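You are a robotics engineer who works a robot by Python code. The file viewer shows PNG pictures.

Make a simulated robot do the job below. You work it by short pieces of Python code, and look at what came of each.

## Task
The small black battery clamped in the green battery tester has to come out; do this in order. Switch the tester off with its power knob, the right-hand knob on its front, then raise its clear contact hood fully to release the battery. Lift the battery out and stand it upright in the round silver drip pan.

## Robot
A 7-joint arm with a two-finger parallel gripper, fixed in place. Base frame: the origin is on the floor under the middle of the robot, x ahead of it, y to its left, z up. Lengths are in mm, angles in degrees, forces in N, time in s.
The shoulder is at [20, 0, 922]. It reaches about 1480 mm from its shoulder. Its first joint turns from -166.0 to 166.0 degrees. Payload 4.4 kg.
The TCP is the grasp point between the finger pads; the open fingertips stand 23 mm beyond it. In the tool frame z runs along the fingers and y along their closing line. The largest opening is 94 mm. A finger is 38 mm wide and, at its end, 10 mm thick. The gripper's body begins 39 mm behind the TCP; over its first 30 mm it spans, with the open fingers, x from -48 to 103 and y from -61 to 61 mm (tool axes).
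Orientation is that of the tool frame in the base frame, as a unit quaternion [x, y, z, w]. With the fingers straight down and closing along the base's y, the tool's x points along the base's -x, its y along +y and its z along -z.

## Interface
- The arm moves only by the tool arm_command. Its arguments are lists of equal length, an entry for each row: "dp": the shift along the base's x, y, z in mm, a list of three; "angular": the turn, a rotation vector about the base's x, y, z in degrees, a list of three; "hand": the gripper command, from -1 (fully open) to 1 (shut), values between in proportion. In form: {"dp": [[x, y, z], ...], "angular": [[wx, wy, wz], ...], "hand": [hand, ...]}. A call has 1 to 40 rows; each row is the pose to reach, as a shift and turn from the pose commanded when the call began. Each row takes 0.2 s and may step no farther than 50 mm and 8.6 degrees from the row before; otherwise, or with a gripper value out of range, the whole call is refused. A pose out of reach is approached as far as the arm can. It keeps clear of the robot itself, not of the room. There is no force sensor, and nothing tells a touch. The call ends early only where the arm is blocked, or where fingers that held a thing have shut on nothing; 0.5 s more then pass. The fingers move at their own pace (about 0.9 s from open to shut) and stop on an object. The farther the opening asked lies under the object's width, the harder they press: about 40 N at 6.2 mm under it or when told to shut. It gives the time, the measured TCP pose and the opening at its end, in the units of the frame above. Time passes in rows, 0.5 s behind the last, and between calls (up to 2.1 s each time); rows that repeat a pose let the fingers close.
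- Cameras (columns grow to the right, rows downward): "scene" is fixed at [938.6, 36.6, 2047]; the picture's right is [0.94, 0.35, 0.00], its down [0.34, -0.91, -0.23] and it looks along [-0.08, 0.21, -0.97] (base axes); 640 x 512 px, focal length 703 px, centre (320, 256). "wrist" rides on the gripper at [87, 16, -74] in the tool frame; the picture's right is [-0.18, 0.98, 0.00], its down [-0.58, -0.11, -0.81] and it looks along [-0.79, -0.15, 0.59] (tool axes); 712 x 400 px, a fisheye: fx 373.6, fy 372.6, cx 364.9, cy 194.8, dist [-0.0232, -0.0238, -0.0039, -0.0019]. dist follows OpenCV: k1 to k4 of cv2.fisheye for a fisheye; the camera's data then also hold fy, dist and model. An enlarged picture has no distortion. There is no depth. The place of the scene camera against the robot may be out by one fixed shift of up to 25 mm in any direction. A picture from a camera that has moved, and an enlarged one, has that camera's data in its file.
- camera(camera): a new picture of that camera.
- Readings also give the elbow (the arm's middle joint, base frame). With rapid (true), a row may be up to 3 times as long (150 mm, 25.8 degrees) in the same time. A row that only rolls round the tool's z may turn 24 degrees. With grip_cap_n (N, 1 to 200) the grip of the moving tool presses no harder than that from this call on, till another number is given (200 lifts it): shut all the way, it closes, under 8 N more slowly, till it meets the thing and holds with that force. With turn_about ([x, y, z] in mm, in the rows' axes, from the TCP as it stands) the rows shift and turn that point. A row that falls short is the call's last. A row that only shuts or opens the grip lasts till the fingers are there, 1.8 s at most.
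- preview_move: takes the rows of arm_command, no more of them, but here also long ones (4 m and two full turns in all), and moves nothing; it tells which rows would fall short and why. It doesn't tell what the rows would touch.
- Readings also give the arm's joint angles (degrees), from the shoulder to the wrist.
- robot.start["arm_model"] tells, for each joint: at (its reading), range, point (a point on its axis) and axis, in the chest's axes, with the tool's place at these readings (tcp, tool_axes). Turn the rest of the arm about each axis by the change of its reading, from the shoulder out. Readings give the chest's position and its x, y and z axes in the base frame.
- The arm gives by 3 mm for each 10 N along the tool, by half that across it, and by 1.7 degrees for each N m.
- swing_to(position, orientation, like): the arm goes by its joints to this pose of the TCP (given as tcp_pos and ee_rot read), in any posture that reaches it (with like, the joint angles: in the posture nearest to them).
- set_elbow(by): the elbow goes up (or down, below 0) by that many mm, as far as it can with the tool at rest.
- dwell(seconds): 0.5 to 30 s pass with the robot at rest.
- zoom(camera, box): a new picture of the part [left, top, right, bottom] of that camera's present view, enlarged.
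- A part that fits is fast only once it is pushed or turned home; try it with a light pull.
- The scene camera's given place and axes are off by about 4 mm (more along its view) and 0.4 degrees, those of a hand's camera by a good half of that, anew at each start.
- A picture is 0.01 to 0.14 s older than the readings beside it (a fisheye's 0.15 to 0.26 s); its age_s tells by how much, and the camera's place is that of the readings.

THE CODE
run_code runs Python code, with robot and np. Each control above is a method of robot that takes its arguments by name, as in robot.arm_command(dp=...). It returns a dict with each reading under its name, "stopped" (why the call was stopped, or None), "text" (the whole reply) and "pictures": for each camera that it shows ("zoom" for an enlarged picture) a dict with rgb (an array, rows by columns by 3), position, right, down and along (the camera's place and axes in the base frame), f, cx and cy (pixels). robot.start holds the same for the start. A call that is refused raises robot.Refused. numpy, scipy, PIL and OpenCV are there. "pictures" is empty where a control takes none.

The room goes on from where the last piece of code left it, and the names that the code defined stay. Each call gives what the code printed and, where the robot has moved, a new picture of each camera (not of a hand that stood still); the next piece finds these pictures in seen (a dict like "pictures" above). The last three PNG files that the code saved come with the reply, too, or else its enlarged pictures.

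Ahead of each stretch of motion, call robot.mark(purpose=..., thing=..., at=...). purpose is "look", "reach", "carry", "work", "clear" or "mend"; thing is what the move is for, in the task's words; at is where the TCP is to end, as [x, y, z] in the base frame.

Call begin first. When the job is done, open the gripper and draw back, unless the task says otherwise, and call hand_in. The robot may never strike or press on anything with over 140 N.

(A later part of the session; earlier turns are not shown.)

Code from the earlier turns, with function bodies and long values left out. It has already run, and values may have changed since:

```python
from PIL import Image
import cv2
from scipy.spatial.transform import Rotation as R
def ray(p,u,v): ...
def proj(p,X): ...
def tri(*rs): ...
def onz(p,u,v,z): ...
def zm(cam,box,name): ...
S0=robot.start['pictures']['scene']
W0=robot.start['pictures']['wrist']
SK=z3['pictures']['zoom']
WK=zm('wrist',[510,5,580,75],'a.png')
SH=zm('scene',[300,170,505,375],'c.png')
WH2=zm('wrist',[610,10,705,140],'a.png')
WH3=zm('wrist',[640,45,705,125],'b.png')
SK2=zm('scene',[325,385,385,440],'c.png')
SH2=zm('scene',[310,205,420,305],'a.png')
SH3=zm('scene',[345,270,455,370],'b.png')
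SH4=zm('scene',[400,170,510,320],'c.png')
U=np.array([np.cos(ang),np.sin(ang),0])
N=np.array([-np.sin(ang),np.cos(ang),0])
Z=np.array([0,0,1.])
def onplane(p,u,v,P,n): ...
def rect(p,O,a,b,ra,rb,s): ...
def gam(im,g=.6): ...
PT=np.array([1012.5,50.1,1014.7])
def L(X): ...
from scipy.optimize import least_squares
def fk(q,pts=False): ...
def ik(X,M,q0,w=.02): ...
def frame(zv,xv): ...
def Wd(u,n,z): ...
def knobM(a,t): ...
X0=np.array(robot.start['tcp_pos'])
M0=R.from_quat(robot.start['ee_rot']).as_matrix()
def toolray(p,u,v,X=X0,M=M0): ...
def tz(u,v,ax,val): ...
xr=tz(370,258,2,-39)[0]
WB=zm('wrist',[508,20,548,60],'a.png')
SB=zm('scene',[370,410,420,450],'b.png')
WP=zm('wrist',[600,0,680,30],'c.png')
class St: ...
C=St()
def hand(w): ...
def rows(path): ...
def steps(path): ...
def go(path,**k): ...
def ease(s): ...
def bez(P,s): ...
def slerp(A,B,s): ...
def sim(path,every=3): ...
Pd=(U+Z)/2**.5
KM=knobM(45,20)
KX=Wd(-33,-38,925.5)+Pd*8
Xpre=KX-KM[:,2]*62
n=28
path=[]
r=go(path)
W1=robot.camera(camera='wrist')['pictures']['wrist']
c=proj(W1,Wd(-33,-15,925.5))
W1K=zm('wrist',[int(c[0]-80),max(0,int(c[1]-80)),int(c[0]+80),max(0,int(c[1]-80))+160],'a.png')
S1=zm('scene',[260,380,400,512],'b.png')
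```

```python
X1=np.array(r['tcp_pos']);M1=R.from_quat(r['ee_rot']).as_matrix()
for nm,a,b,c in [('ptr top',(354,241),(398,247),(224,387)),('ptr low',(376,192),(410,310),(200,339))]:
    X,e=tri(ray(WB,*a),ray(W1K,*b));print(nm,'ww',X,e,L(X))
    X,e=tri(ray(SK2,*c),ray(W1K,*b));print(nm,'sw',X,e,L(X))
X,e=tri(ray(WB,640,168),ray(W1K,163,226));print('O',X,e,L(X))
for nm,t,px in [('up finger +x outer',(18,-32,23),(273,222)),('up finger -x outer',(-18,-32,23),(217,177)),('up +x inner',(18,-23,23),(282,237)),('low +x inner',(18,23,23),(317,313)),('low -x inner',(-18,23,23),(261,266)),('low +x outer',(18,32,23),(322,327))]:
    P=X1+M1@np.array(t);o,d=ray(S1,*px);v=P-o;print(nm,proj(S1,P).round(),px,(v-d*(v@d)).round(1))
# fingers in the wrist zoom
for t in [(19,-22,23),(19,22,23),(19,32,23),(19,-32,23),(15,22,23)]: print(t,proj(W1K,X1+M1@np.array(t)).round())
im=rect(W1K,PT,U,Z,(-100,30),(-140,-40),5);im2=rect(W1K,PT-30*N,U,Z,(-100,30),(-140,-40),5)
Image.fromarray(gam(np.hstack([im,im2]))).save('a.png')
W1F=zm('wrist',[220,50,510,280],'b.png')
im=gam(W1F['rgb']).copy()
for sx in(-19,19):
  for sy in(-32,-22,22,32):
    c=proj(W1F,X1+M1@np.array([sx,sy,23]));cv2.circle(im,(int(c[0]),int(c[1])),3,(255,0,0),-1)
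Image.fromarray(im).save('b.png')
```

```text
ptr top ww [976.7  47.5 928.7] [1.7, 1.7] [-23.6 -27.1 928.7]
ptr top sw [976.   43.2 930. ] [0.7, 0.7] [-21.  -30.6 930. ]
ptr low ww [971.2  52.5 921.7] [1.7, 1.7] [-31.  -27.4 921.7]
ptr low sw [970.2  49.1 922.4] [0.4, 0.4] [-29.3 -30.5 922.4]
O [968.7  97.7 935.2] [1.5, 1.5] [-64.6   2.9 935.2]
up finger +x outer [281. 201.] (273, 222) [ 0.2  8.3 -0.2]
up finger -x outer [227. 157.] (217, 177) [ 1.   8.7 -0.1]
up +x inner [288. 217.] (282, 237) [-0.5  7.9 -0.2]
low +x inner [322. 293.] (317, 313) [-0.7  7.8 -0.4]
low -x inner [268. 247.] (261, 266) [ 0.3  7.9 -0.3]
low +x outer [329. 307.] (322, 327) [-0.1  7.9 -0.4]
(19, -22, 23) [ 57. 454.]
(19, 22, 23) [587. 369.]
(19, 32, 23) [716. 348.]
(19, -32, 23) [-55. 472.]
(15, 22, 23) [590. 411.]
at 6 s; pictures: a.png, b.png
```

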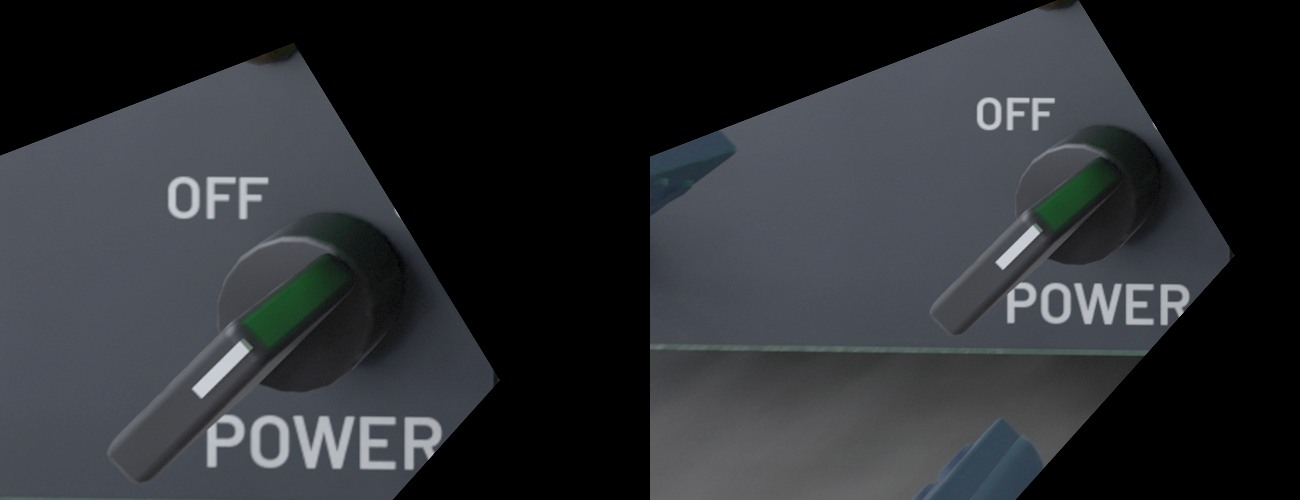

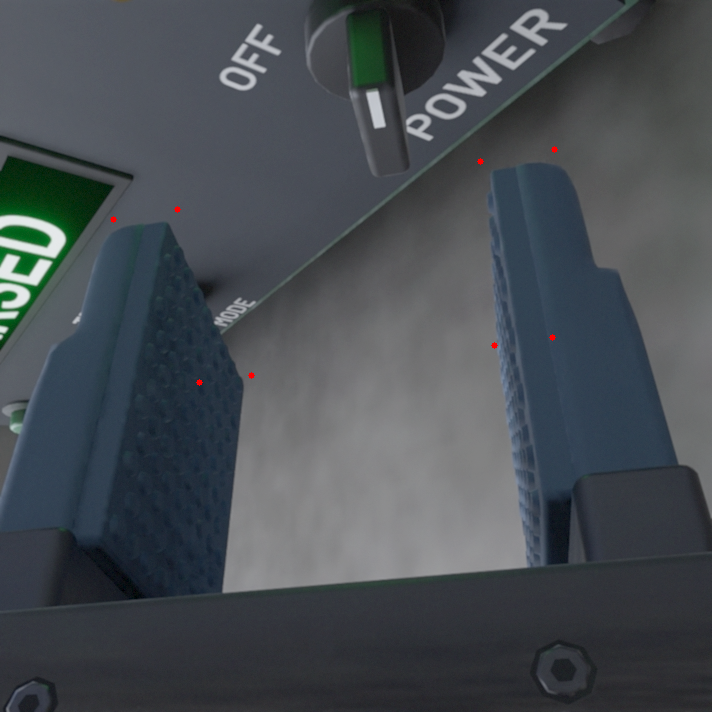

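```python
# observations: name -> list of (pic,u,v,viewid)
OBS={
'green':[(WK,284,478,0),(SK,365,413,'s')],
'amber':[(WK,397,383,0),(SK,337,352,'s')],
'ptop':[(WB,354,241,0),(W1K,398,247,1),(SK2,224,387,'s')],
'plow':[(WB,376,192,0),(W1K,410,310,1),(SK2,200,339,'s')],
'O':[(WB,640,168,0),(W1K,163,226,1)],
'redc':[(WH3,152,515,0),(SH,340,323,'s')],
'hingeR':[(WH3,72,683,0),(SH,535,343,'s')],
'hingeL':[(WH2,541,605,0),(SH,373,32,'s')],
'hR':[(WH3,195,478,0),(SH,238,343,'s')],
'hL':[(WH3,475,322,0),(SH,181,224,'s')],
'ptr':[(WK,273,629,0),(SK2,481,442,'s')],
'br1':[(WB,253,420,0),(SB,319,325,'s')],
'br2':[(WB,312,474,0),(SB,488,244,'s')],
'hoodFLb':[(WP,539,226,0),(SH2,63,222,'s')],
'cradleFL':[(WP,489,347,0),(SH2,167,249,'s')],
'batFL':[(WP,590,520,0),(SH2,281,211,'s')],
}
FIX=[(S1,px[0],px[1],'s',X1+M1@np.array(t),1) for t,px in [((18,-32,23),(273,222)),((-18,-32,23),(217,177)),((18,-23,23),(282,237)),((18,23,23),(317,313)),((-18,23,23),(261,266)),((18,32,23),(322,327))]]
FIX+=[(W1F,px[0],px[1],1,X1+M1@np.array(t),1) for t,px in [((18,-23.3,23),(167,223)),((18,23.3,23),(494,169)),((-18,-23.3,23),(243,379))]]
def cray(p,u,v,vid,x):
    o,d=ray(p,u,v)
    if vid=='s': return o+x[0:3],R.from_rotvec(np.radians(x[3:6])).apply(d)
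    B=np.c_[p['right'],p['down'],p['along']]
    o=o+B@x[6:9];d=R.from_rotvec(B@np.radians(x[9:12])).apply(d)
    if vid is not None:
        e=x[12+6*vid:18+6*vid];o=o+e[:3];d=R.from_rotvec(np.radians(e[3:])).apply(d)
    return o,d
def tri0(rs):
    A=np.zeros((3,3));b=np.zeros(3)
    for o,d in rs:
        M=np.eye(3)-np.outer(d,d);A+=M;b+=M@o
    return np.linalg.solve(A,b)
def BA(nv):
    sig=np.r_[[12]*3,[.3]*3,[1.7]*3,[.2]*3,([.6]*3+[.08]*3)*nv]
    def f(x):
        out=[x/sig]
        for k,ob in OBS.items():
            rs=[cray(*o,x) for o in ob];X=tri0(rs)
            out+=[np.cross(X-o,d)/.7 for o,d in rs]
        for p,u,v,vid,P,pv in FIX:
            o,d=cray(p,u,v,vid,x);out.append(np.cross(P+x[12+6*pv:15+6*pv]-o,d)/.9)
        return np.concatenate(out)
    x=least_squares(f,np.zeros(len(sig)),loss='soft_l1',f_scale=2).x
    print('scene',x[:6].round(2),'wrist',x[6:12].round(2));PTS={}
    for k,ob in OBS.items():
        X,e=tri(*[cray(*o,x) for o in ob]);PTS[k]=X;print(k,X,L(X),e)
    return x,PTS
XB,PTS=BA(2)
def cplane(p,u,v,vid,P,n):
    o,d=cray(p,u,v,vid,XB);return o+d*((np.array(P)-o)@n)/(d@n)
print('blade face corners',[L(cplane(W1K,*q,1,PTS['ptop'],N)) for q in [(361,247),(436,239),(464,388),(400,398)]])
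```

```text
scene [  1.45   5.42 -16.28   0.1    0.05  -0.07] wrist [-0.09 -0.47 -0.26  0.16  0.11 -0.02]
green [998.3  66.9 969.8] [-21.9   1.9 969.8] [0.3, 0.3]
amber [978.3  86.9 969.9] [-50.2   2.  969.9] [0.2, 0.2]
ptop [976.8  50.6 926. ] [-25.7 -24.8 926. ] [0.2, 0.1, 0.2]
plow [971.1  56.2 918.4] [-33.7 -24.8 918.4] [0.3, 0.1, 0.3]
O [968.5 101.  932.9] [-67.1   5.1 932.9] [0.2, 0.2]
redc [ 995.4  230.4 1126.3] [-139.2  115.9 1126.3] [0.1, 0.1]
hingeR [1093.6  255.3 1128.2] [ -87.   202.7 1128.2] [0.0, 0.0]
hingeL [ 960.4  386.7 1130.5] [-274.1  202.1 1130.5] [0.3, 0.3]
hR [ 948.7  195.8 1160.6] [-147.9   58.4 1160.6] [0.1, 0.1]
hL [ 901.5  243.1 1160.3] [-214.8   58.7 1160.3] [0.4, 0.4]
ptr [1013.4   55.9 1007.8] [  -3.4    4.7 1007.8] [0.1, 0.1]
br1 [1060.7   66.6  850.2] [ 22.6  45.7 850.2] [0.1, 0.1]
br2 [1077.5   83.5  851.2] [ 22.6  69.5 851.2] [0.1, 0.1]
hoodFLb [ 845.1  274.3 1024.2] [-276.8   41.1 1024.2] [0.1, 0.1]
cradleFL [ 876.6  274.5 1036.1] [-254.6   63.5 1036.1] [0.0, 0.0]
batFL [ 906.   277.9 1107.9] [-236.1   86.6 1107.9] [0.2, 0.2]
blade face corners [array([-27.9, -24.8, 929.5]), array([-22.6, -24.8, 923. ]), array([-42.8, -24.8, 902.8]), array([-48.7, -24.8, 908.8])]
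at 6 s; pictures: none, as the robot has not moved
```

```python
KC=Wd(-35.5,-34.5,916)
def knobpose(a): 
    P=np.sin(np.radians(a))*U+np.cos(np.radians(a))*Z
    return KC+5.5*P,knobM(a,20)
KX,KM=knobpose(45)
C.X=C.X+np.array([-.2,.7,-.3])
path=[(bez([C.X,KX-KM[:,2]*30,KX],ease(i/6)),KM,hand(44-14*i/6)) for i in range(1,7)]
path+=[(KX,KM,1)]
robot.mark(purpose='reach',thing='power knob',at=KX.tolist())
r=go(path,grip_cap_n=30)
W2F=zm('wrist',[270,40,470,240],'a.png');Image.fromarray(gam(W2F['rgb'])).save('a.png')
S2=zm('scene',[300,380,400,470],'b.png')
```

```text
time_s: 9.0
tcp_pos: [966.7, 47.4, 921.3]
ee_rot: [0.784, 0.088, 0.369, -0.492]
grip_width: 8.9
joint angles: [6.7, 26.0, 21.9, 92.7, 99.4, 64.1, 86.9]
elbow: [449.0, -49.4, 1414.4]
joints allow a turn about the tool's z of: [80.0, -270.0]
chest position: [0.0, -1.1, 923.5]
chest axes: [[1.0, 0.0, 0.0], [0.0, 1.0, 0.0], [0.0, 0.0, 1.0]]
stopped None err [ 0.9 -0.5  1.4] [-0.1  0.  -0.1] L [-30.6 -34.2 921.3]
at 9 s; pictures: scene, wrist, a.png, b.png
```

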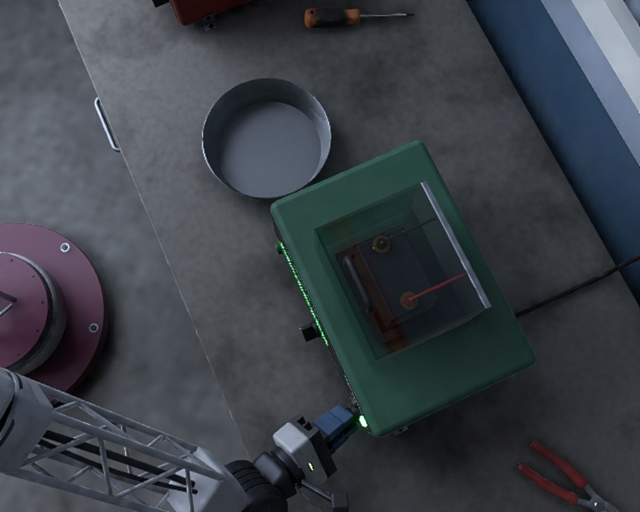

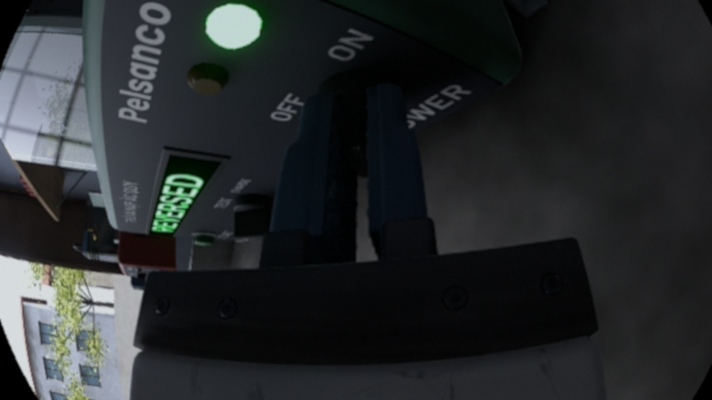

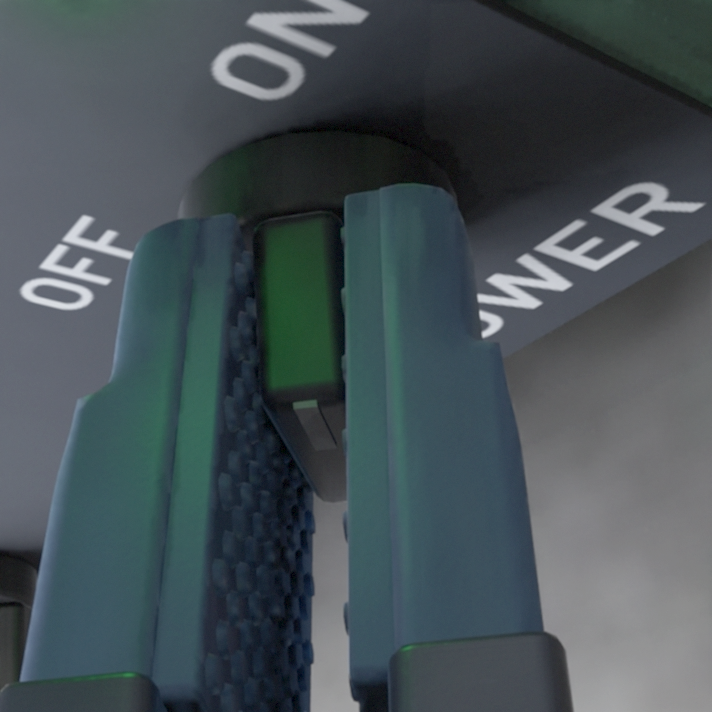

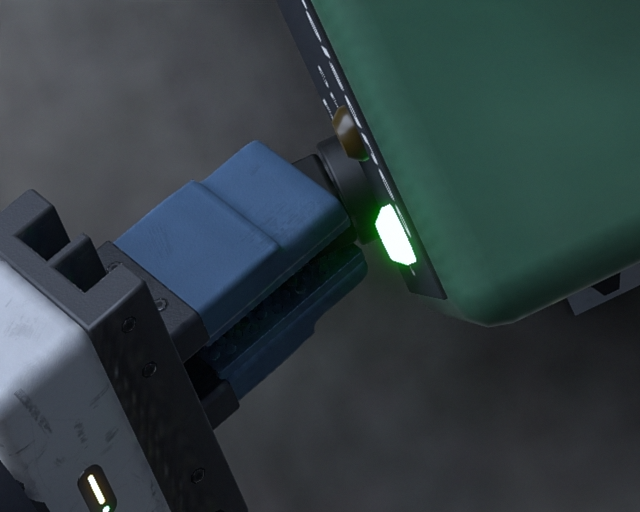

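```python
C.X=C.X+np.array([.4,-.6,.6])
n=15
path=[(*knobpose(45-90*ease(i/n)),1) for i in range(1,n+1)]
print(steps(path));sim(path);print(robot.preview_move(**rows(path))['text'])
robot.mark(purpose='work',thing='power knob',at=path[-1][0].tolist())
r=go(path)
W3F=zm('wrist',[270,20,490,240],'a.png');Image.fromarray(gam(W3F['rgb'])).save('a.png')
S3=zm('scene',[260,170,540,460],'b.png')
```

```text
(np.float64(1.0041303827143961), np.float64(7.941333333333324))
0 [  7.  26.  22.  93. 100.  63.  84.] tcp [-32. -34. 920.] wrist [   9. -201.  965.] elb [-331. -469. 1417.]
3 [  6.  23.  24.  93. 102.  58.  69.] tcp [-33. -34. 921.] wrist [  -6. -201.  975.] elb [-345. -474. 1426.]
6 [  5.  20.  27.  93. 108.  51.  44.] tcp [-35. -34. 922.] wrist [ -31. -201.  982.] elb [-364. -480. 1433.]
9 [  4.  16.  33.  92. 118.  46.  15.] tcp [-37. -34. 921.] wrist [ -57. -201.  978.] elb [-382. -484. 1433.]
12 [  3.  13.  38.  91. 129.  46.  -9.] tcp [-39. -34. 920.] wrist [ -76. -201.  968.] elb [-393. -486. 1426.]
14 [  2.  12.  39.  90. 133.  46. -19.] tcp [-39. -34. 920.] wrist [ -82. -201.  963.] elb [-396. -486. 1423.]
every row is in reach
time_s: 12.4
tcp_pos: [959.4, 53.9, 921.6]
ee_rot: [0.613, 0.493, 0.612, 0.084]
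grip_width: 8.9
joint angles: [2.5, 13.4, 37.7, 91.2, 132.8, 46.9, -19.1]
elbow: [390.5, -15.1, 1425.7]
joints allow a turn about the tool's z of: [190.0, -160.0]
chest position: [-0.1, -1.1, 923.5]
chest axes: [[1.0, 0.0, 0.0001], [0.0, 1.0, 0.0], [-0.0001, 0.0, 1.0]]
stopped None err [-0.8  0.5  1.7] [ 0.3 -0.2  0.2] L [-40.4 -34.7 921.6]
at 12 s; pictures: scene, wrist, a.png, b.png
```

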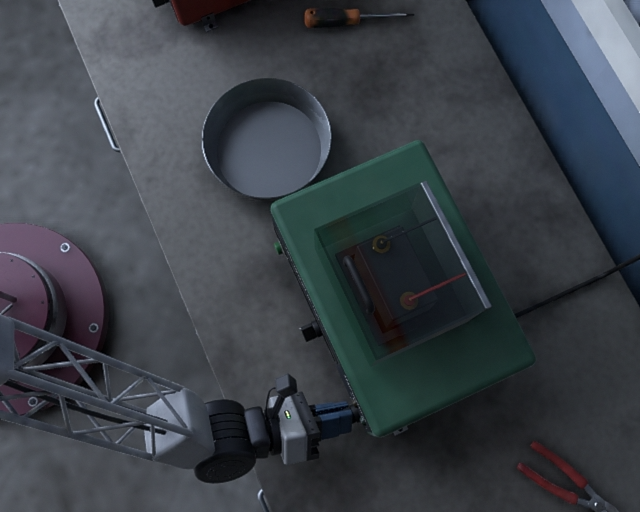

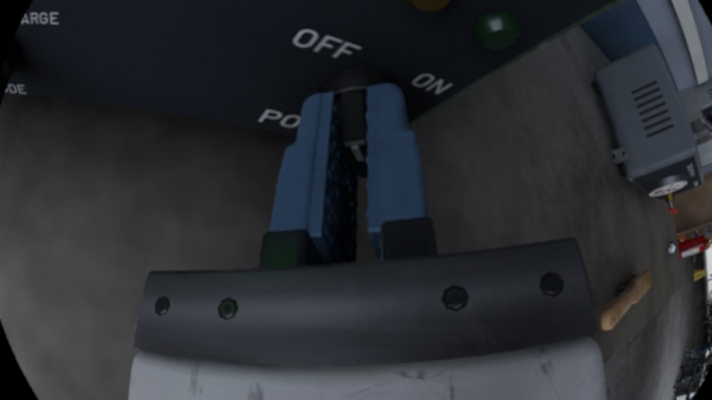

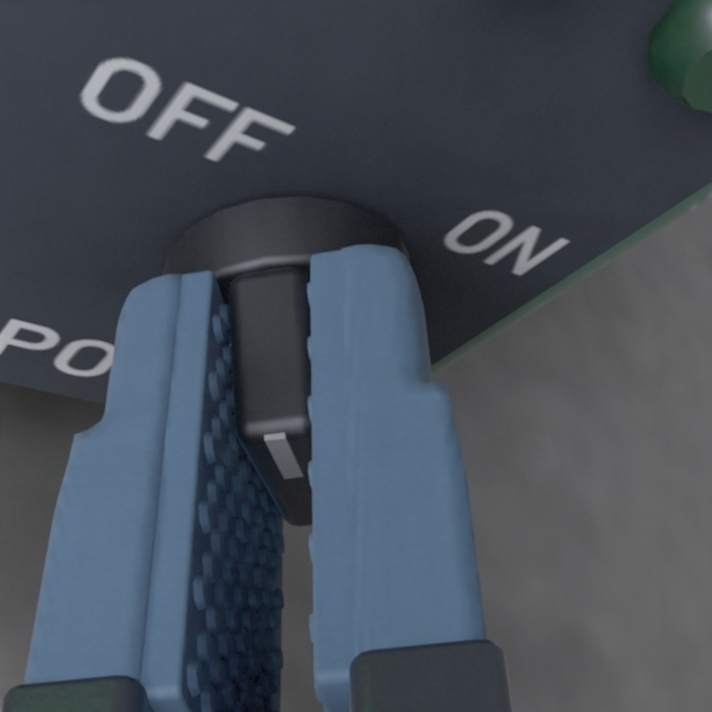

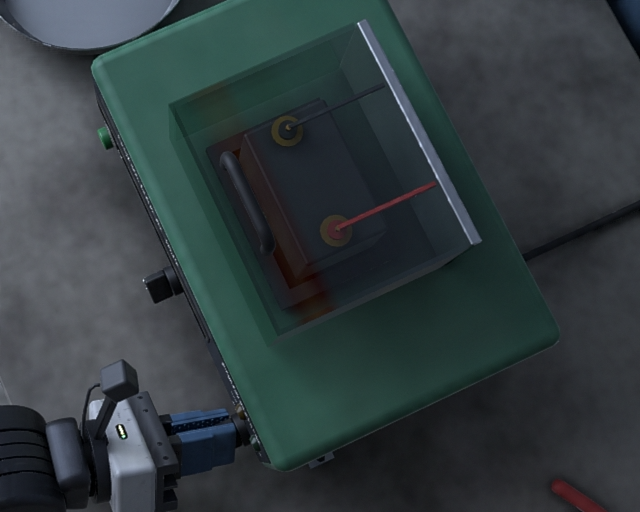

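```python
def hoodM(b): 
    b=np.radians(b);return frame(np.sin(b)*N-np.cos(b)*Z,-U)
HB=Wd(-181.3,58.5,1162);HM=hoodM(45);HX=HB-HM[:,2]*9
Hpre=HX-HM[:,2]*55
Xa=C.X.copy();Ma=C.M.copy();Xb=Xa-Ma[:,2]*36
p1=[(Xa,Ma,hand(30))]+[(Xa+(Xb-Xa)*s,Ma,hand(30)) for s in (.2,.55,1)]
robot.mark(purpose='clear',thing='power knob',at=Xb.tolist())
r=go(p1)
W4=zm('wrist',[270,0,490,200],'c.png')
n=14
path=[(bez([Xb,Xb-N*25+Z*90,Hpre-HM[:,2]*60-Z*20,Hpre],ease(i/n)),slerp(Ma,HM,ease(i/n)),hand(30)) for i in range(1,n+1)]
print(steps(path));sim(path,2);pv=robot.preview_move(**rows(path))['text'];print(pv)
assert 'every row' in pv
robot.mark(purpose='reach',thing='clear contact hood',at=HX.tolist())
r=go(path)
W5=robot.camera(camera='wrist')['pictures']['wrist'];X5=np.array(r['tcp_pos']);M5=R.from_quat(r['ee_rot']).as_matrix()
W5H=zm('wrist',[260,0,480,200],'a.png');Image.fromarray(gam(W5H['rgb'])).save('a.png')
S5=zm('scene',[260,230,400,350],'b.png')
```

```text
time_s: 14.1
tcp_pos: [929.2, 34.3, 930.1]
ee_rot: [0.615, 0.49, 0.612, 0.087]
grip_width: 29.9
joint angles: [3.9, 10.5, 38.4, 94.1, 132.2, 47.8, -19.4]
elbow: [368.4, -25.3, 1442.4]
joints allow a turn about the tool's z of: [190.0, -160.0]
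chest position: [0.0, -1.1, 923.5]
chest axes: [[1.0, 0.0, 0.0], [0.0, 1.0, 0.0], [0.0, 0.0, 1.0]]
stopped None err [-1.  -1.2  1.5] [ 0.3 -0.2 -0.3] L [-48.  -69.9 930.1]
(np.float64(41.389076862531944), np.float64(5.650344760966605))
0 [  4.  10.  38.  94. 129.  47. -19.] tcp [-49. -71. 938.] wrist [ -89. -237.  984.] elb [-409. -512. 1446.]
2 [  4.   8.  35.  96. 121.  44. -17.] tcp [-56. -74. 977.] wrist [ -88. -239. 1031.] elb [-428. -530. 1469.]
4 [  3.   6.  31.  97. 109.  40. -12.] tcp [ -79.  -69. 1038.] wrist [-101. -231. 1106.] elb [-464. -553. 1502.]
6 [ 1.  4. 25. 99. 92. 36. -3.] tcp [-115.  -53. 1110.] wrist [-126. -208. 1194.] elb [-504. -575. 1533.]
8 [-3.  4. 19. 99. 74. 34.  8.] tcp [-150.  -30. 1170.] wrist [-155. -176. 1270.] elb [-533. -587. 1552.]
10 [-5.  5. 15. 97. 59. 35. 16.] tcp [-173.   -7. 1203.] wrist [-174. -143. 1316.] elb [-544. -586. 1559.]
12 [-7.  7. 13. 96. 50. 36. 19.] tcp [-181.    9. 1209.] wrist [-181. -119. 1331.] elb [-543. -576. 1559.]
13 [-7.  8. 13. 95. 48. 36. 20.] tcp [-181.   13. 1207.] wrist [-181. -112. 1332.] elb [-541. -572. 1558.]
every row is in reach
time_s: 17.3
tcp_pos: [894.4, 187.0, 1206.2]
ee_rot: [0.352, 0.855, 0.353, 0.146]
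grip_width: 29.9
joint angles: [-7.1, 7.3, 13.3, 94.9, 47.7, 36.3, 19.4]
elbow: [227.8, 26.4, 1556.9]
joints allow a turn about the tool's z of: [150.0, -200.0]
chest position: [0.0, -1.1, 923.5]
chest axes: [[1.0, 0.0, 0.0], [0.0, 1.0, 0.0], [0.0, 0.0, 1.0]]
stopped None err [ 1.2 -0.2 -1.1] [-0.1  0.   0. ] L [-180.3   13.9 1206.2]
at 17 s; pictures: scene, wrist, c.png, a.png, b.png
```

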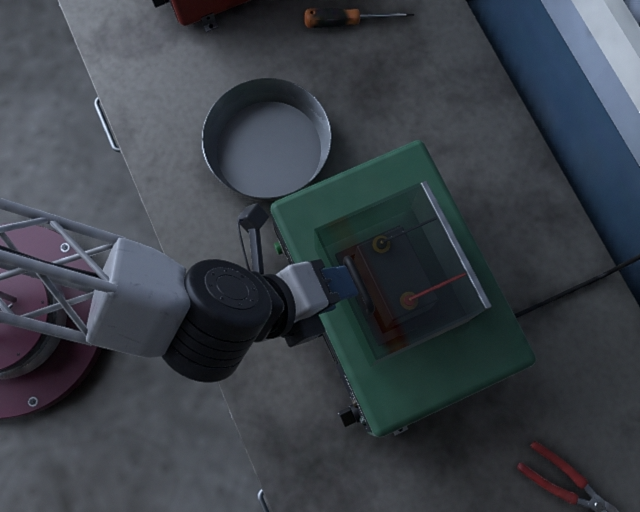

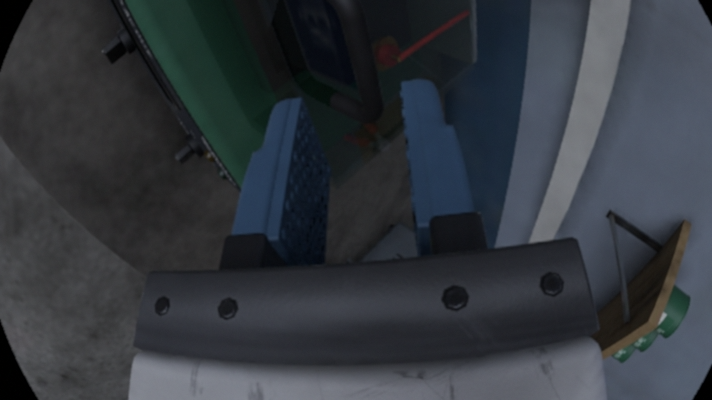

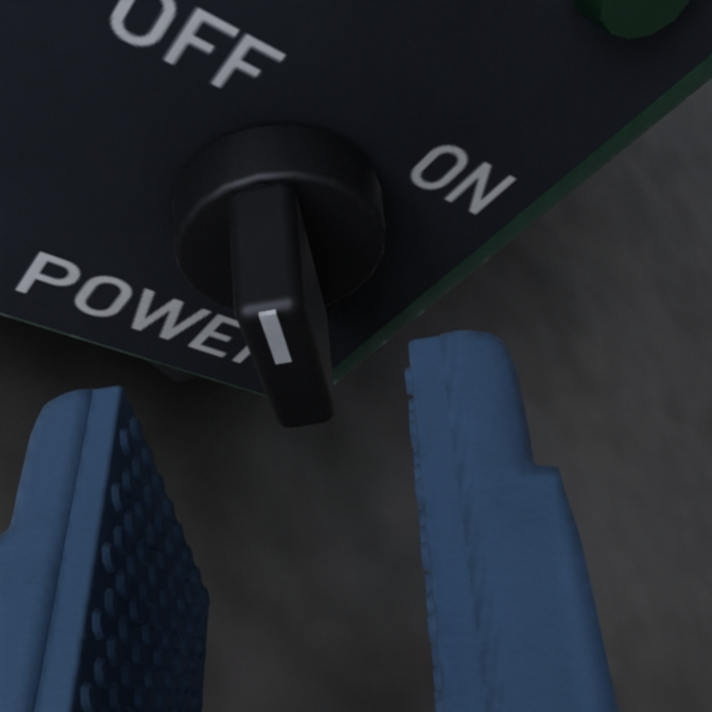

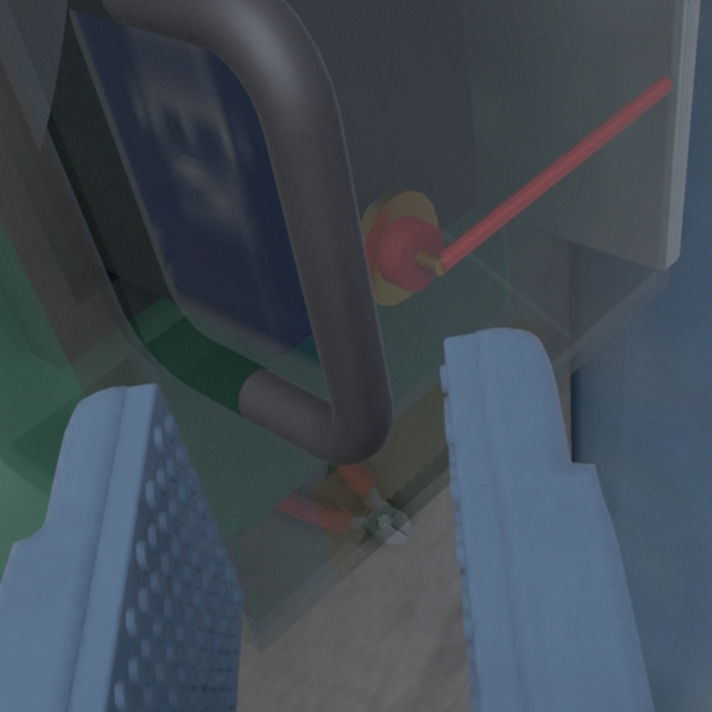

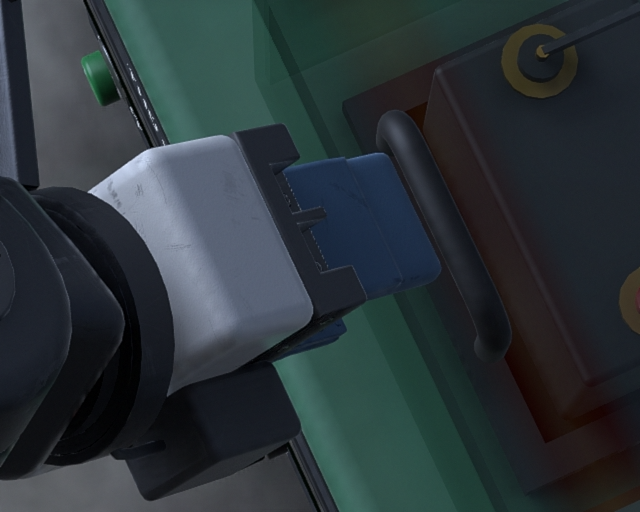

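```python
OBS['redc'].append((W5H,440,266,2))
OBS['plateRF']=[(W5H,665,269,2),(SH4,423,474,'s')]
OBS['hoodFRt']=[(W5H,260,651,2),(SH3,198,463,'s')]
OBS['hoodFRb']=[(W5H,10,447,2),(SH3,169,495,'s')]
OBS['legR']=[(W5H,256,396,2),(SH3,165,212,'s')]
OBS['redend']=[(W5H,668,85,2),(SH4,356,355,'s')]
OBS['term']=[(W5H,400,248,2),(SH3,367,157,'s')]
FIX+=[(S5,px[0],px[1],'s',X5+M5@np.array(t),2) for t,px in [((18,23,23),(388,154)),((-18,23,23),(442,270))]]
FIX+=[(W5H,px[0],px[1],2,X5+M5@np.array(t),2) for t,px in [((18,-16.3,23),(157,384)),((18,16.3,23),(445,339))]]
XB,PTS=BA(3)
# bar centre line from two planes
def plane_of(p,a,b,vid):
    o,d1=cray(p,*a,vid,XB);_,d2=cray(p,*b,vid,XB);n_=np.cross(d1,d2);return o,n_/np.linalg.norm(n_)
o,n_=plane_of(S5,(419,170),(478,290),'s')
for q in [(310,160),(332,260),(348,340)]:print('bar',L(cplane(W5H,*q,2,o,n_)))
for q in [(280,441),(400,377)]:print('bar0',L(cplane(WH3,*q,0,o,n_)))
print('wall',[L(cplane(S0,*q,'s',[0,0,848],Z)) for q in [(468,0),(640,305)]])
print('battery top',[L(cplane(p,*q,'s',[0,0,1108],Z)) for p,q in [(SH2,(281,211)),(SH2,(512,109)),(SH3,(283,258)),(SH3,(519,152))]])
print('terminals',[L(cplane(p,*q,'s',PTS['term'],Z)) for p,q in [(SH2,(404,201)),(SH3,(367,157))]])
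W5R=zm('wrist',[420,0,520,100],'a.png');Image.fromarray(gam(W5R['rgb'])).save('a.png')
W5L=zm('wrist',[160,115,250,205],'b.png')
```

```text
scene [ -2.97   1.97 -19.21   0.26  -0.2   -0.1 ] wrist [-0.13 -1.84 -1.37  0.01  0.01  0.06]
green [998.4  66.2 971.1] [-21.3   1.5 971.1] [0.3, 0.3]
amber [978.4  86.2 971.3] [-49.6   1.6 971.3] [0.2, 0.2]
ptop [977.4  50.2 926.6] [-25.  -24.7 926.6] [0.3, 0.3, 0.3]
plow [971.7  55.8 919.1] [-33.  -24.7 919.1] [0.3, 0.3, 0.5]
O [969.2 100.7 933.5] [-66.4   5.4 933.5] [0.3, 0.3]
redc [ 994.5  228.  1128.6] [-138.1  113.5 1128.6] [0.3, 0.5, 0.5]
hingeR [1092.6  253.3 1130.3] [ -86.3  200.6 1130.3] [0.1, 0.1]
hingeL [ 960.   384.2 1132.5] [-272.7  200.1 1132.5] [0.3, 0.3]
hR [ 948.   194.  1162.3] [-147.2   56.7 1162.3] [0.2, 0.2]
hL [ 901.   241.1 1161.9] [-213.7   57.  1161.9] [0.3, 0.3]
ptr [1013.2   55.1 1009.2] [  -3.     4.  1009.2] [0.0, 0.0]
br1 [1061.2   66.1  851.4] [ 23.3  45.7 851.4] [0.1, 0.1]
br2 [1077.9   83.   852.5] [ 23.2  69.4 852.5] [0.1, 0.1]
hoodFLb [ 845.5  272.7 1025.9] [-275.3   40.3 1025.9] [0.0, 0.0]
cradleFL [ 876.9  272.9 1037.8] [-253.2   62.5 1037.8] [0.0, 0.0]
batFL [ 905.8  276.  1109.6] [-234.9   85.1 1109.6] [0.1, 0.1]
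plateRF [1089.2  250.8 1129.4] [ -87.   196.5 1129.4] [0.6, 0.6]
hoodFRt [ 978.8  137.9 1133.3] [ -85.8   38.6 1133.3] [0.3, 0.3]
hoodFRb [ 980.4  140.5 1021.1] [ -86.5   41.5 1021.1] [1.2, 1.2]
legR [ 950.3  193.6 1133.3] [-145.3   58.  1133.3] [0.6, 0.6]
redend [1051.5  285.1 1128.6] [-137.9  194.2 1128.6] [0.2, 0.2]
term [ 994.5  228.2 1116.8] [-138.3  113.7 1116.8] [0.3, 0.3]
bar [-197.2   58.6 1162.6]
bar [-182.3   58.7 1162.6]
bar [-168.1   58.8 1162.2]
bar0 [-167.6   58.5 1164.6]
bar0 [-195.2   58.2 1165.5]
wall [array([-634.9,  523.8,  848. ]), array([  5.2, 519.4, 848. ])]
battery top [array([-235.3,   85.3, 1108. ]), array([-234.9,  153.1, 1108. ]), array([-124.9,   84.3, 1108. ]), array([-124.1,  152. , 1108. ])]
terminals [array([-222.5,  114.3, 1116.8]), array([-138.5,  114. , 1116.8])]
at 17 s; pictures: a.png, b.png
```

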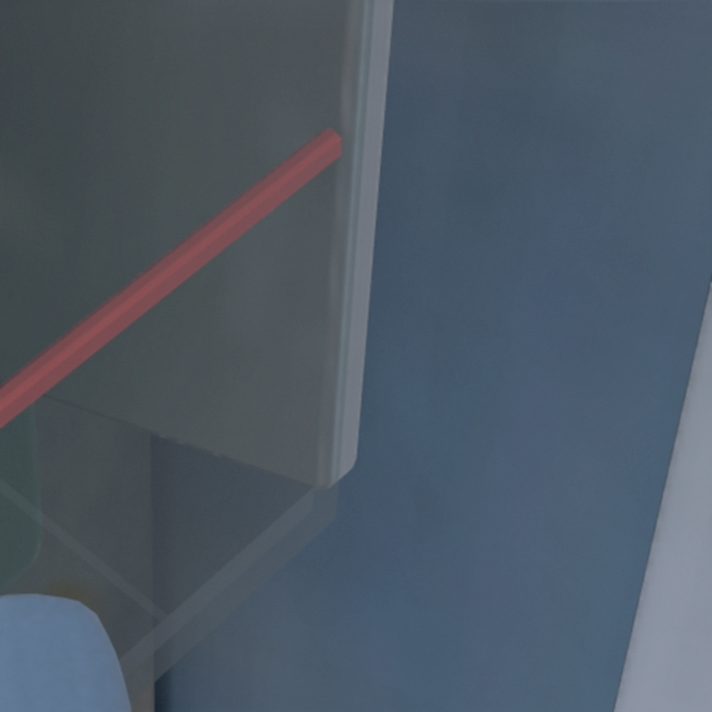

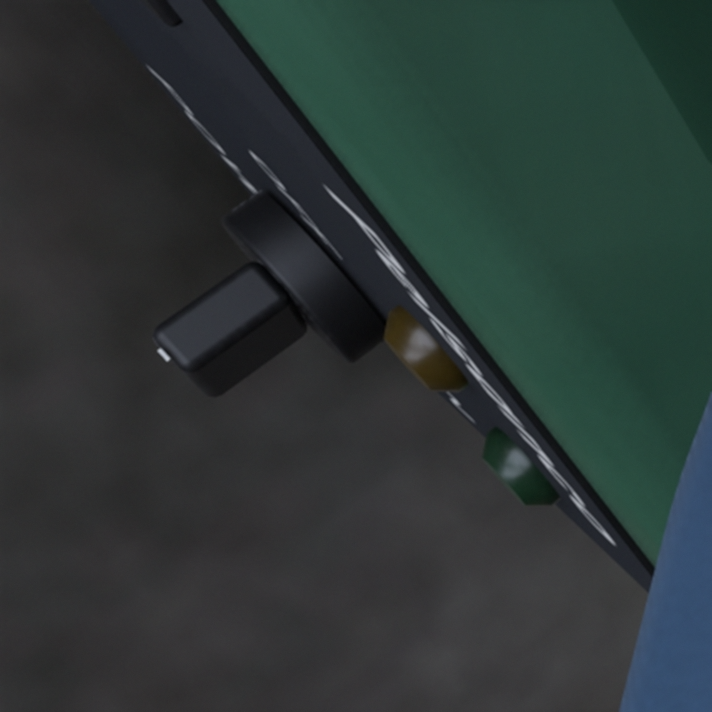

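```python
HB=Wd(-181,58.4,1163.3);HX=HB-HM[:,2]*9
Xa=C.X.copy()
path=[(Xa+(HX-Xa)*ease(i/5),HM,hand(25)) for i in range(1,6)]+[(HX,HM,1)]
robot.mark(purpose='reach',thing='clear contact hood',at=HX.tolist())
r=go(path,grip_cap_n=30)
W6=zm('wrist',[270,40,470,240],'a.png');Image.fromarray(gam(W6['rgb'])).save('a.png')
HG=np.array([197.,1131.]);B0=np.array([58.4,1163.3])
def barat(th):
    t=np.radians(th);v=B0-HG
    return HG+np.array([v[0]*np.cos(t)+v[1]*np.sin(t),-v[0]*np.sin(t)+v[1]*np.cos(t)])
def hoodpose(th):
    M=hoodM(45-.62*th);b=barat(th);return Wd(-181,*b)-M[:,2]*9,M
full=[(*hoodpose(t),1) for t in range(5,121,5)]
sim(full);print(robot.preview_move(**rows(full))['text'])
assert 7<r['grip_width']<15
path=[(*hoodpose(t),1) for t in (1.5,4,7,10)]
robot.mark(purpose='work',thing='clear contact hood',at=hoodpose(100)[0].tolist())
r=go(path)
W7=zm('wrist',[270,40,470,240],'b.png');Image.fromarray(gam(W7['rgb'])).save('b.png')
S7=zm('scene',[300,170,505,375],'c.png')
```

```text
time_s: 20.1
tcp_pos: [919.2, 214.8, 1171.9]
ee_rot: [0.358, 0.851, 0.356, 0.143]
grip_width: 9.7
joint angles: [-8.8, 10.3, 14.3, 93.0, 49.1, 33.7, 19.3]
elbow: [263.6, 37.4, 1540.4]
joints allow a turn about the tool's z of: [150.0, -200.0]
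chest position: [0.1, -1.1, 923.5]
chest axes: [[1.0, 0.0, 0.0], [0.0, 1.0, 0.0], [0.0, 0.0, 1.0]]
stopped None err [-1.5  0.2  2.2] [ 0.6  0.4 -0.6] L [-182.3   51.1 1171.9]
0 [-9. 11. 13. 92. 42. 36. 25.] tcp [-181.   56. 1182.] wrist [-181.  -62. 1314.] elb [-523. -534. 1543.]
3 [-11.  14.   9.  87.  26.  44.  41.] tcp [-181.   73. 1216.] wrist [-181.  -22. 1366.] elb [-520. -518. 1541.]
6 [-13.  18.   6.  81.  15.  55.  51.] tcp [-181.   98. 1245.] wrist [-181.   28. 1408.] elb [-512. -489. 1530.]
9 [-15.  24.   3.  74.   8.  67.  57.] tcp [-181.  130. 1267.] wrist [-181.   88. 1438.] elb [-498. -447. 1510.]
12 [-16.  30.   1.  65.   2.  79.  61.] tcp [-181.  167. 1279.] wrist [-181.  152. 1456.] elb [-482. -396. 1478.]
15 [-18.  38.  -1.  56.  -2.  92.  63.] tcp [-181.  206. 1282.] wrist [-181.  220. 1458.] elb [-466. -337. 1433.]
18 [-20.  47.  -4.  45.  -6. 105.  64.] tcp [-181.  243. 1275.] wrist [-181.  286. 1447.] elb [-449. -275. 1371.]
21 [-21.  58.  -7.  31. -11. 119.  62.] tcp [-181.  278. 1258.] wrist [-181.  348. 1421.] elb [-432. -208. 1280.]
23 [-22.  69.  -8.  13. -16. 133.  58.] tcp [-183.  295. 1241.] wrist [-184.  381. 1396.] elb [-416. -154. 1169.]
would fall short: row 22, 23, 24 (row 22: joint 6 at its end (1 is at the shoulder); short by 10.0 mm and 2.0 degrees; no clear posture reaches the last pose from here)
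time_s: 21.3
tcp_pos: [924.5, 219.4, 1193.8]
ee_rot: [0.368, 0.869, 0.304, 0.128]
grip_width: 9.8
joint angles: [-9.8, 12.2, 11.0, 91.1, 35.1, 37.8, 32.8]
elbow: [264.7, 43.6, 1545.8]
joints allow a turn about the tool's z of: [140.0, -200.0]
chest position: [-0.1, -1.1, 923.5]
chest axes: [[1.0, -0.0001, 0.0], [0.0001, 1.0, 0.0], [0.0, 0.0, 1.0]]
stopped None err [-2.2 -1.2 -0.1] [-0.1  0.2 -1.1] L [-181.7   58.1 1193.8]
at 21 s; pictures: scene, wrist, a.png, b.png, c.png
```

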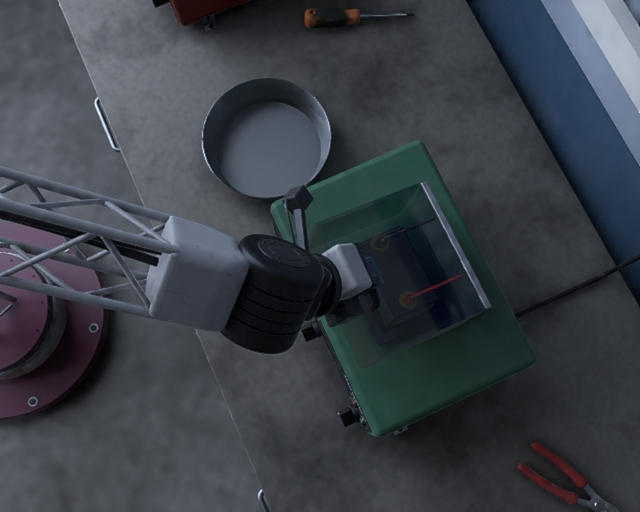

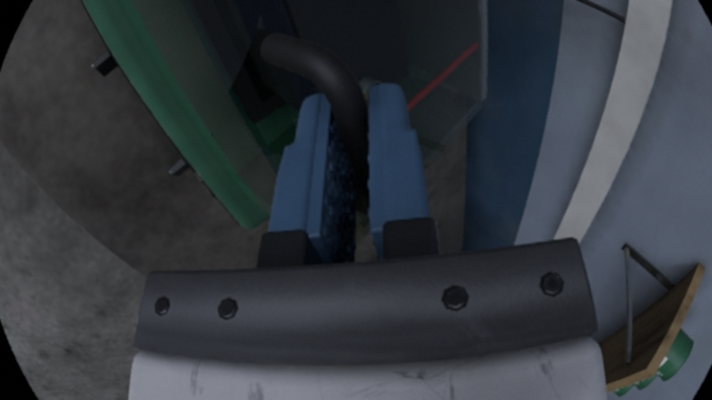

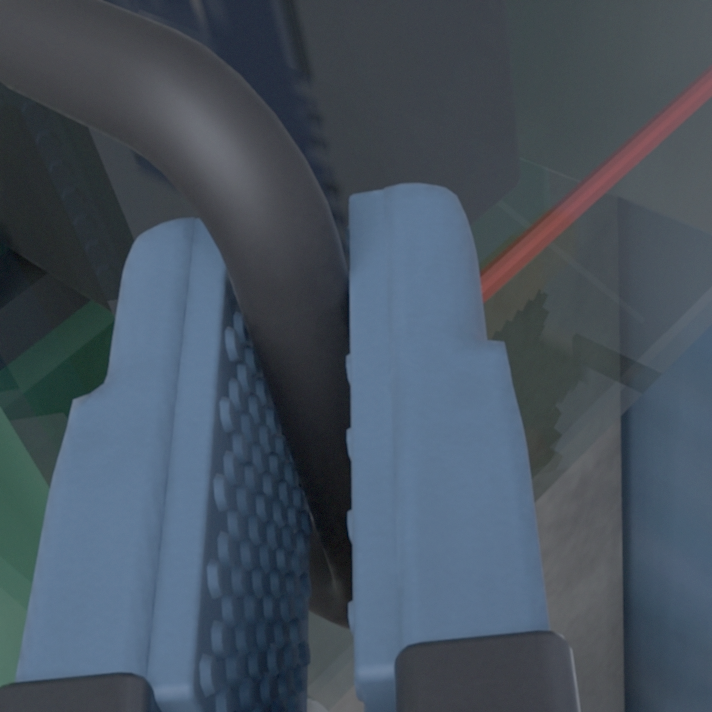

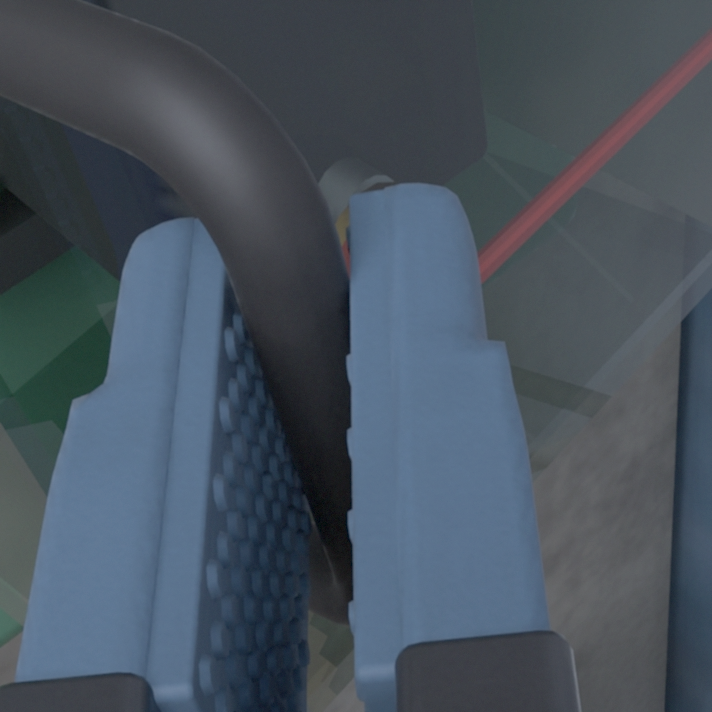

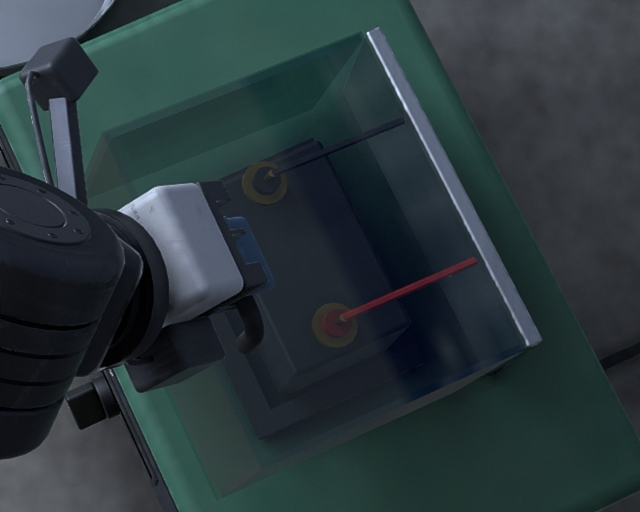

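```python
def hoodpose(th):
    M=hoodM(np.interp(th,[10,100,125],[38.8,-10,-20]));b=barat(th);return Wd(-181,*b)-M[:,2]*9,M
def hstate(r):
    M=R.from_quat(r['ee_rot']).as_matrix();b=L(np.array(r['tcp_pos'])+M[:,2]*9)[1:]-HG;v=B0-HG
    print('bar radius',np.hypot(*b).round(1),'nominal',np.hypot(*v).round(1),'angle',np.degrees(np.arctan2(v[1],v[0])-np.arctan2(b[1],b[0])).round(1))
n=14
path=[(*hoodpose(10+72*ease(i/n)),1) for i in range(1,n+1)]
print(steps(path))
r=go(path,grip_cap_n=25);hstate(r)
W8=zm('wrist',[270,40,470,240],'b.png');Image.fromarray(gam(W8['rgb'])).save('b.png')
S8=zm('scene',[300,110,540,375],'c.png')
```

```text
(np.float64(17.399903394679935), np.float64(3.676361516034988))
time_s: 24.4
tcp_pos: [1030.4, 325.6, 1281.7]
ee_rot: [0.391, 0.92, -0.006, 0.006]
grip_width: 9.8
joint angles: [-18.0, 36.5, -1.0, 57.3, -0.9, 87.2, 64.0]
elbow: [437.4, 133.9, 1443.2]
joints allow a turn about the tool's z of: [110.0, -230.0]
chest position: [0.0, -1.2, 923.5]
chest axes: [[1.0, -0.0002, 0.0], [0.0002, 1.0, 0.0], [0.0, 0.0, 1.0]]
stopped None err [-1.5 -0.9 -0. ] [-0.7 -0.5 -1.2] L [-181.4  208.1 1281.7]
bar radius 142.1 nominal 142.3 angle 81.3
at 24 s; pictures: scene, wrist, b.png, c.png
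```

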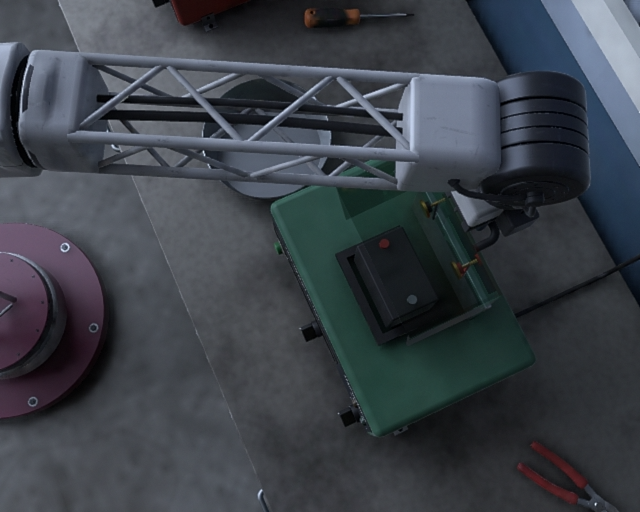

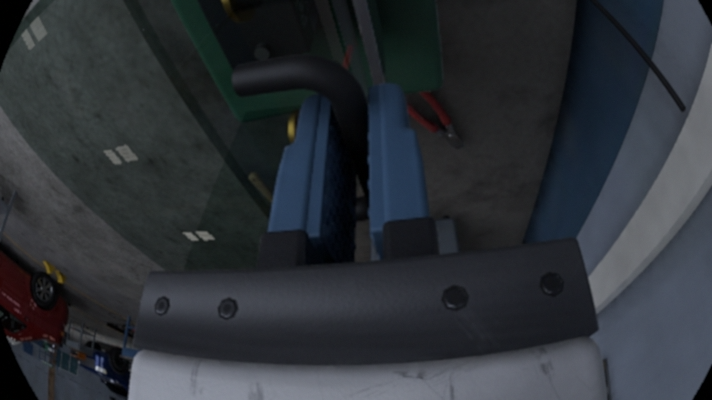

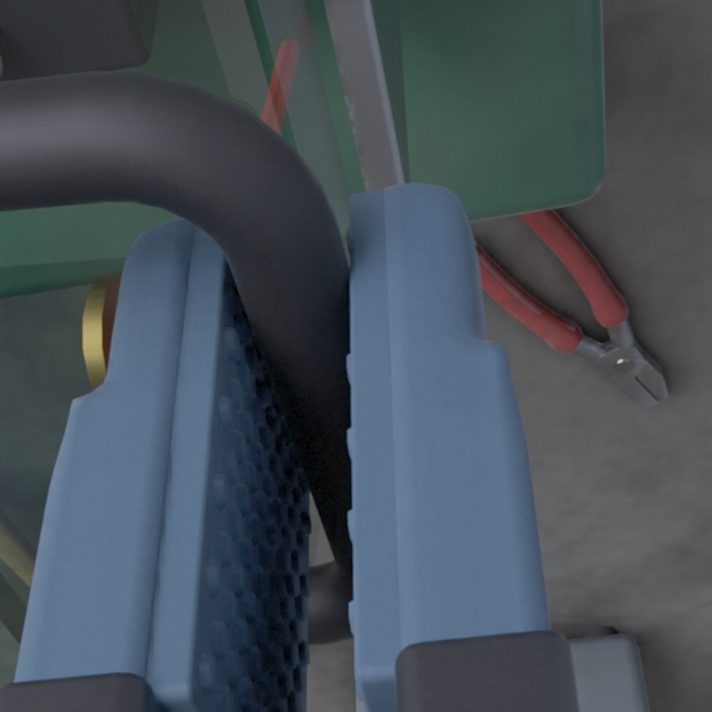

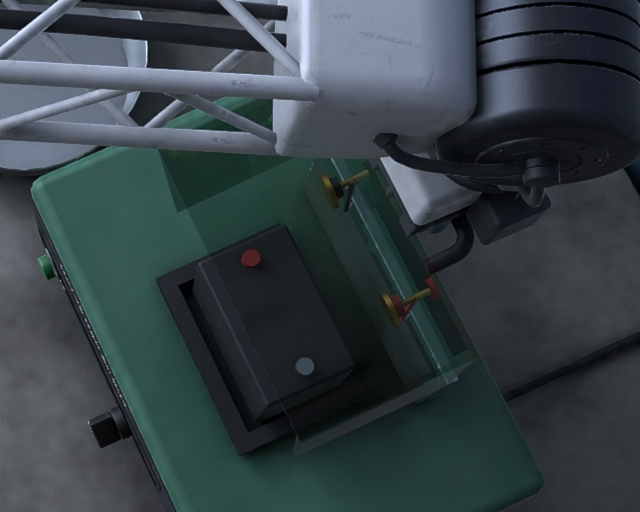

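```python
def hang(r):
    M=R.from_quat(r['ee_rot']).as_matrix();b=L(np.array(r['tcp_pos'])+M[:,2]*9)[1:]-HG;v=B0-HG
    return np.degrees(np.arctan2(v[1],v[0])-np.arctan2(b[1],b[0]))
TH=82
for tgt in (92.5,97.5,102.5,107.5,112.5):
    k=3 if tgt-TH>6 else 2
    r=go([(*hoodpose(TH+(tgt-TH)*i/k),1) for i in range(1,k+1)]);TH=tgt;hstate(r)
    if r['stopped'] or TH-hang(r)>1.7 or r['grip_width']>11:break
W9=zm('wrist',[170,0,470,240],'b.png');Image.fromarray(gam(W9['rgb'])).save('b.png')
S9=zm('scene',[320,110,560,375],'c.png')
```

```text
time_s: 25.5
tcp_pos: [1049.8, 344.2, 1277.9]
ee_rot: [0.39, 0.919, -0.049, -0.014]
grip_width: 9.8
joint angles: [-19.0, 41.7, -2.4, 50.7, -3.2, 94.9, 64.8]
elbow: [472.4, 157.5, 1404.3]
joints allow a turn about the tool's z of: [100.0, -230.0]
chest position: [0.0, -1.1, 923.5]
chest axes: [[1.0, 0.0, 0.0], [0.0, 1.0, 0.0], [0.0, 0.0, 1.0]]
stopped None err [-0.7 -1.1  0.9] [-0.4 -0.6 -1.2] L [-180.8  235.  1277.9]
bar radius 142.8 nominal 142.3 angle 91.9
time_s: 26.4
tcp_pos: [1058.6, 352.1, 1274.9]
ee_rot: [0.389, 0.918, -0.073, -0.023]
grip_width: 9.8
joint angles: [-19.4, 44.5, -3.2, 47.3, -4.3, 99.0, 65.0]
elbow: [488.3, 164.1, 1383.6]
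joints allow a turn about the tool's z of: [100.0, -230.0]
chest position: [0.0, -1.1, 923.5]
chest axes: [[1.0, 0.0, 0.0], [0.0, 1.0, 0.0], [0.0, 0.0, 1.0]]
stopped None err [-0.5 -1.8  1.8] [-0.7 -0.5 -1.1] L [-180.1  246.8 1274.9]
bar radius 143.4 nominal 142.3 angle 96.6
time_s: 27.3
tcp_pos: [1059.2, 354.5, 1274.0]
ee_rot: [0.388, 0.916, -0.096, -0.039]
grip_width: 9.7
joint angles: [-19.6, 46.5, -3.7, 44.7, -5.2, 103.2, 64.8]
elbow: [500.7, 170.2, 1369.5]
joints allow a turn about the tool's z of: [100.0, -230.0]
chest position: [-0.3, -1.3, 923.5]
chest axes: [[1.0, 0.0, 0.0004], [0.0, 1.0, 0.0003], [-0.0004, -0.0003, 1.0]]
stopped None err [-8.2 -7.8  5.8] [-0.8  0.5 -1.1] L [-181.4  248.9 1274. ]
bar radius 143.2 nominal 142.3 angle 97.3
at 27 s; pictures: scene, wrist, b.png, c.png
```

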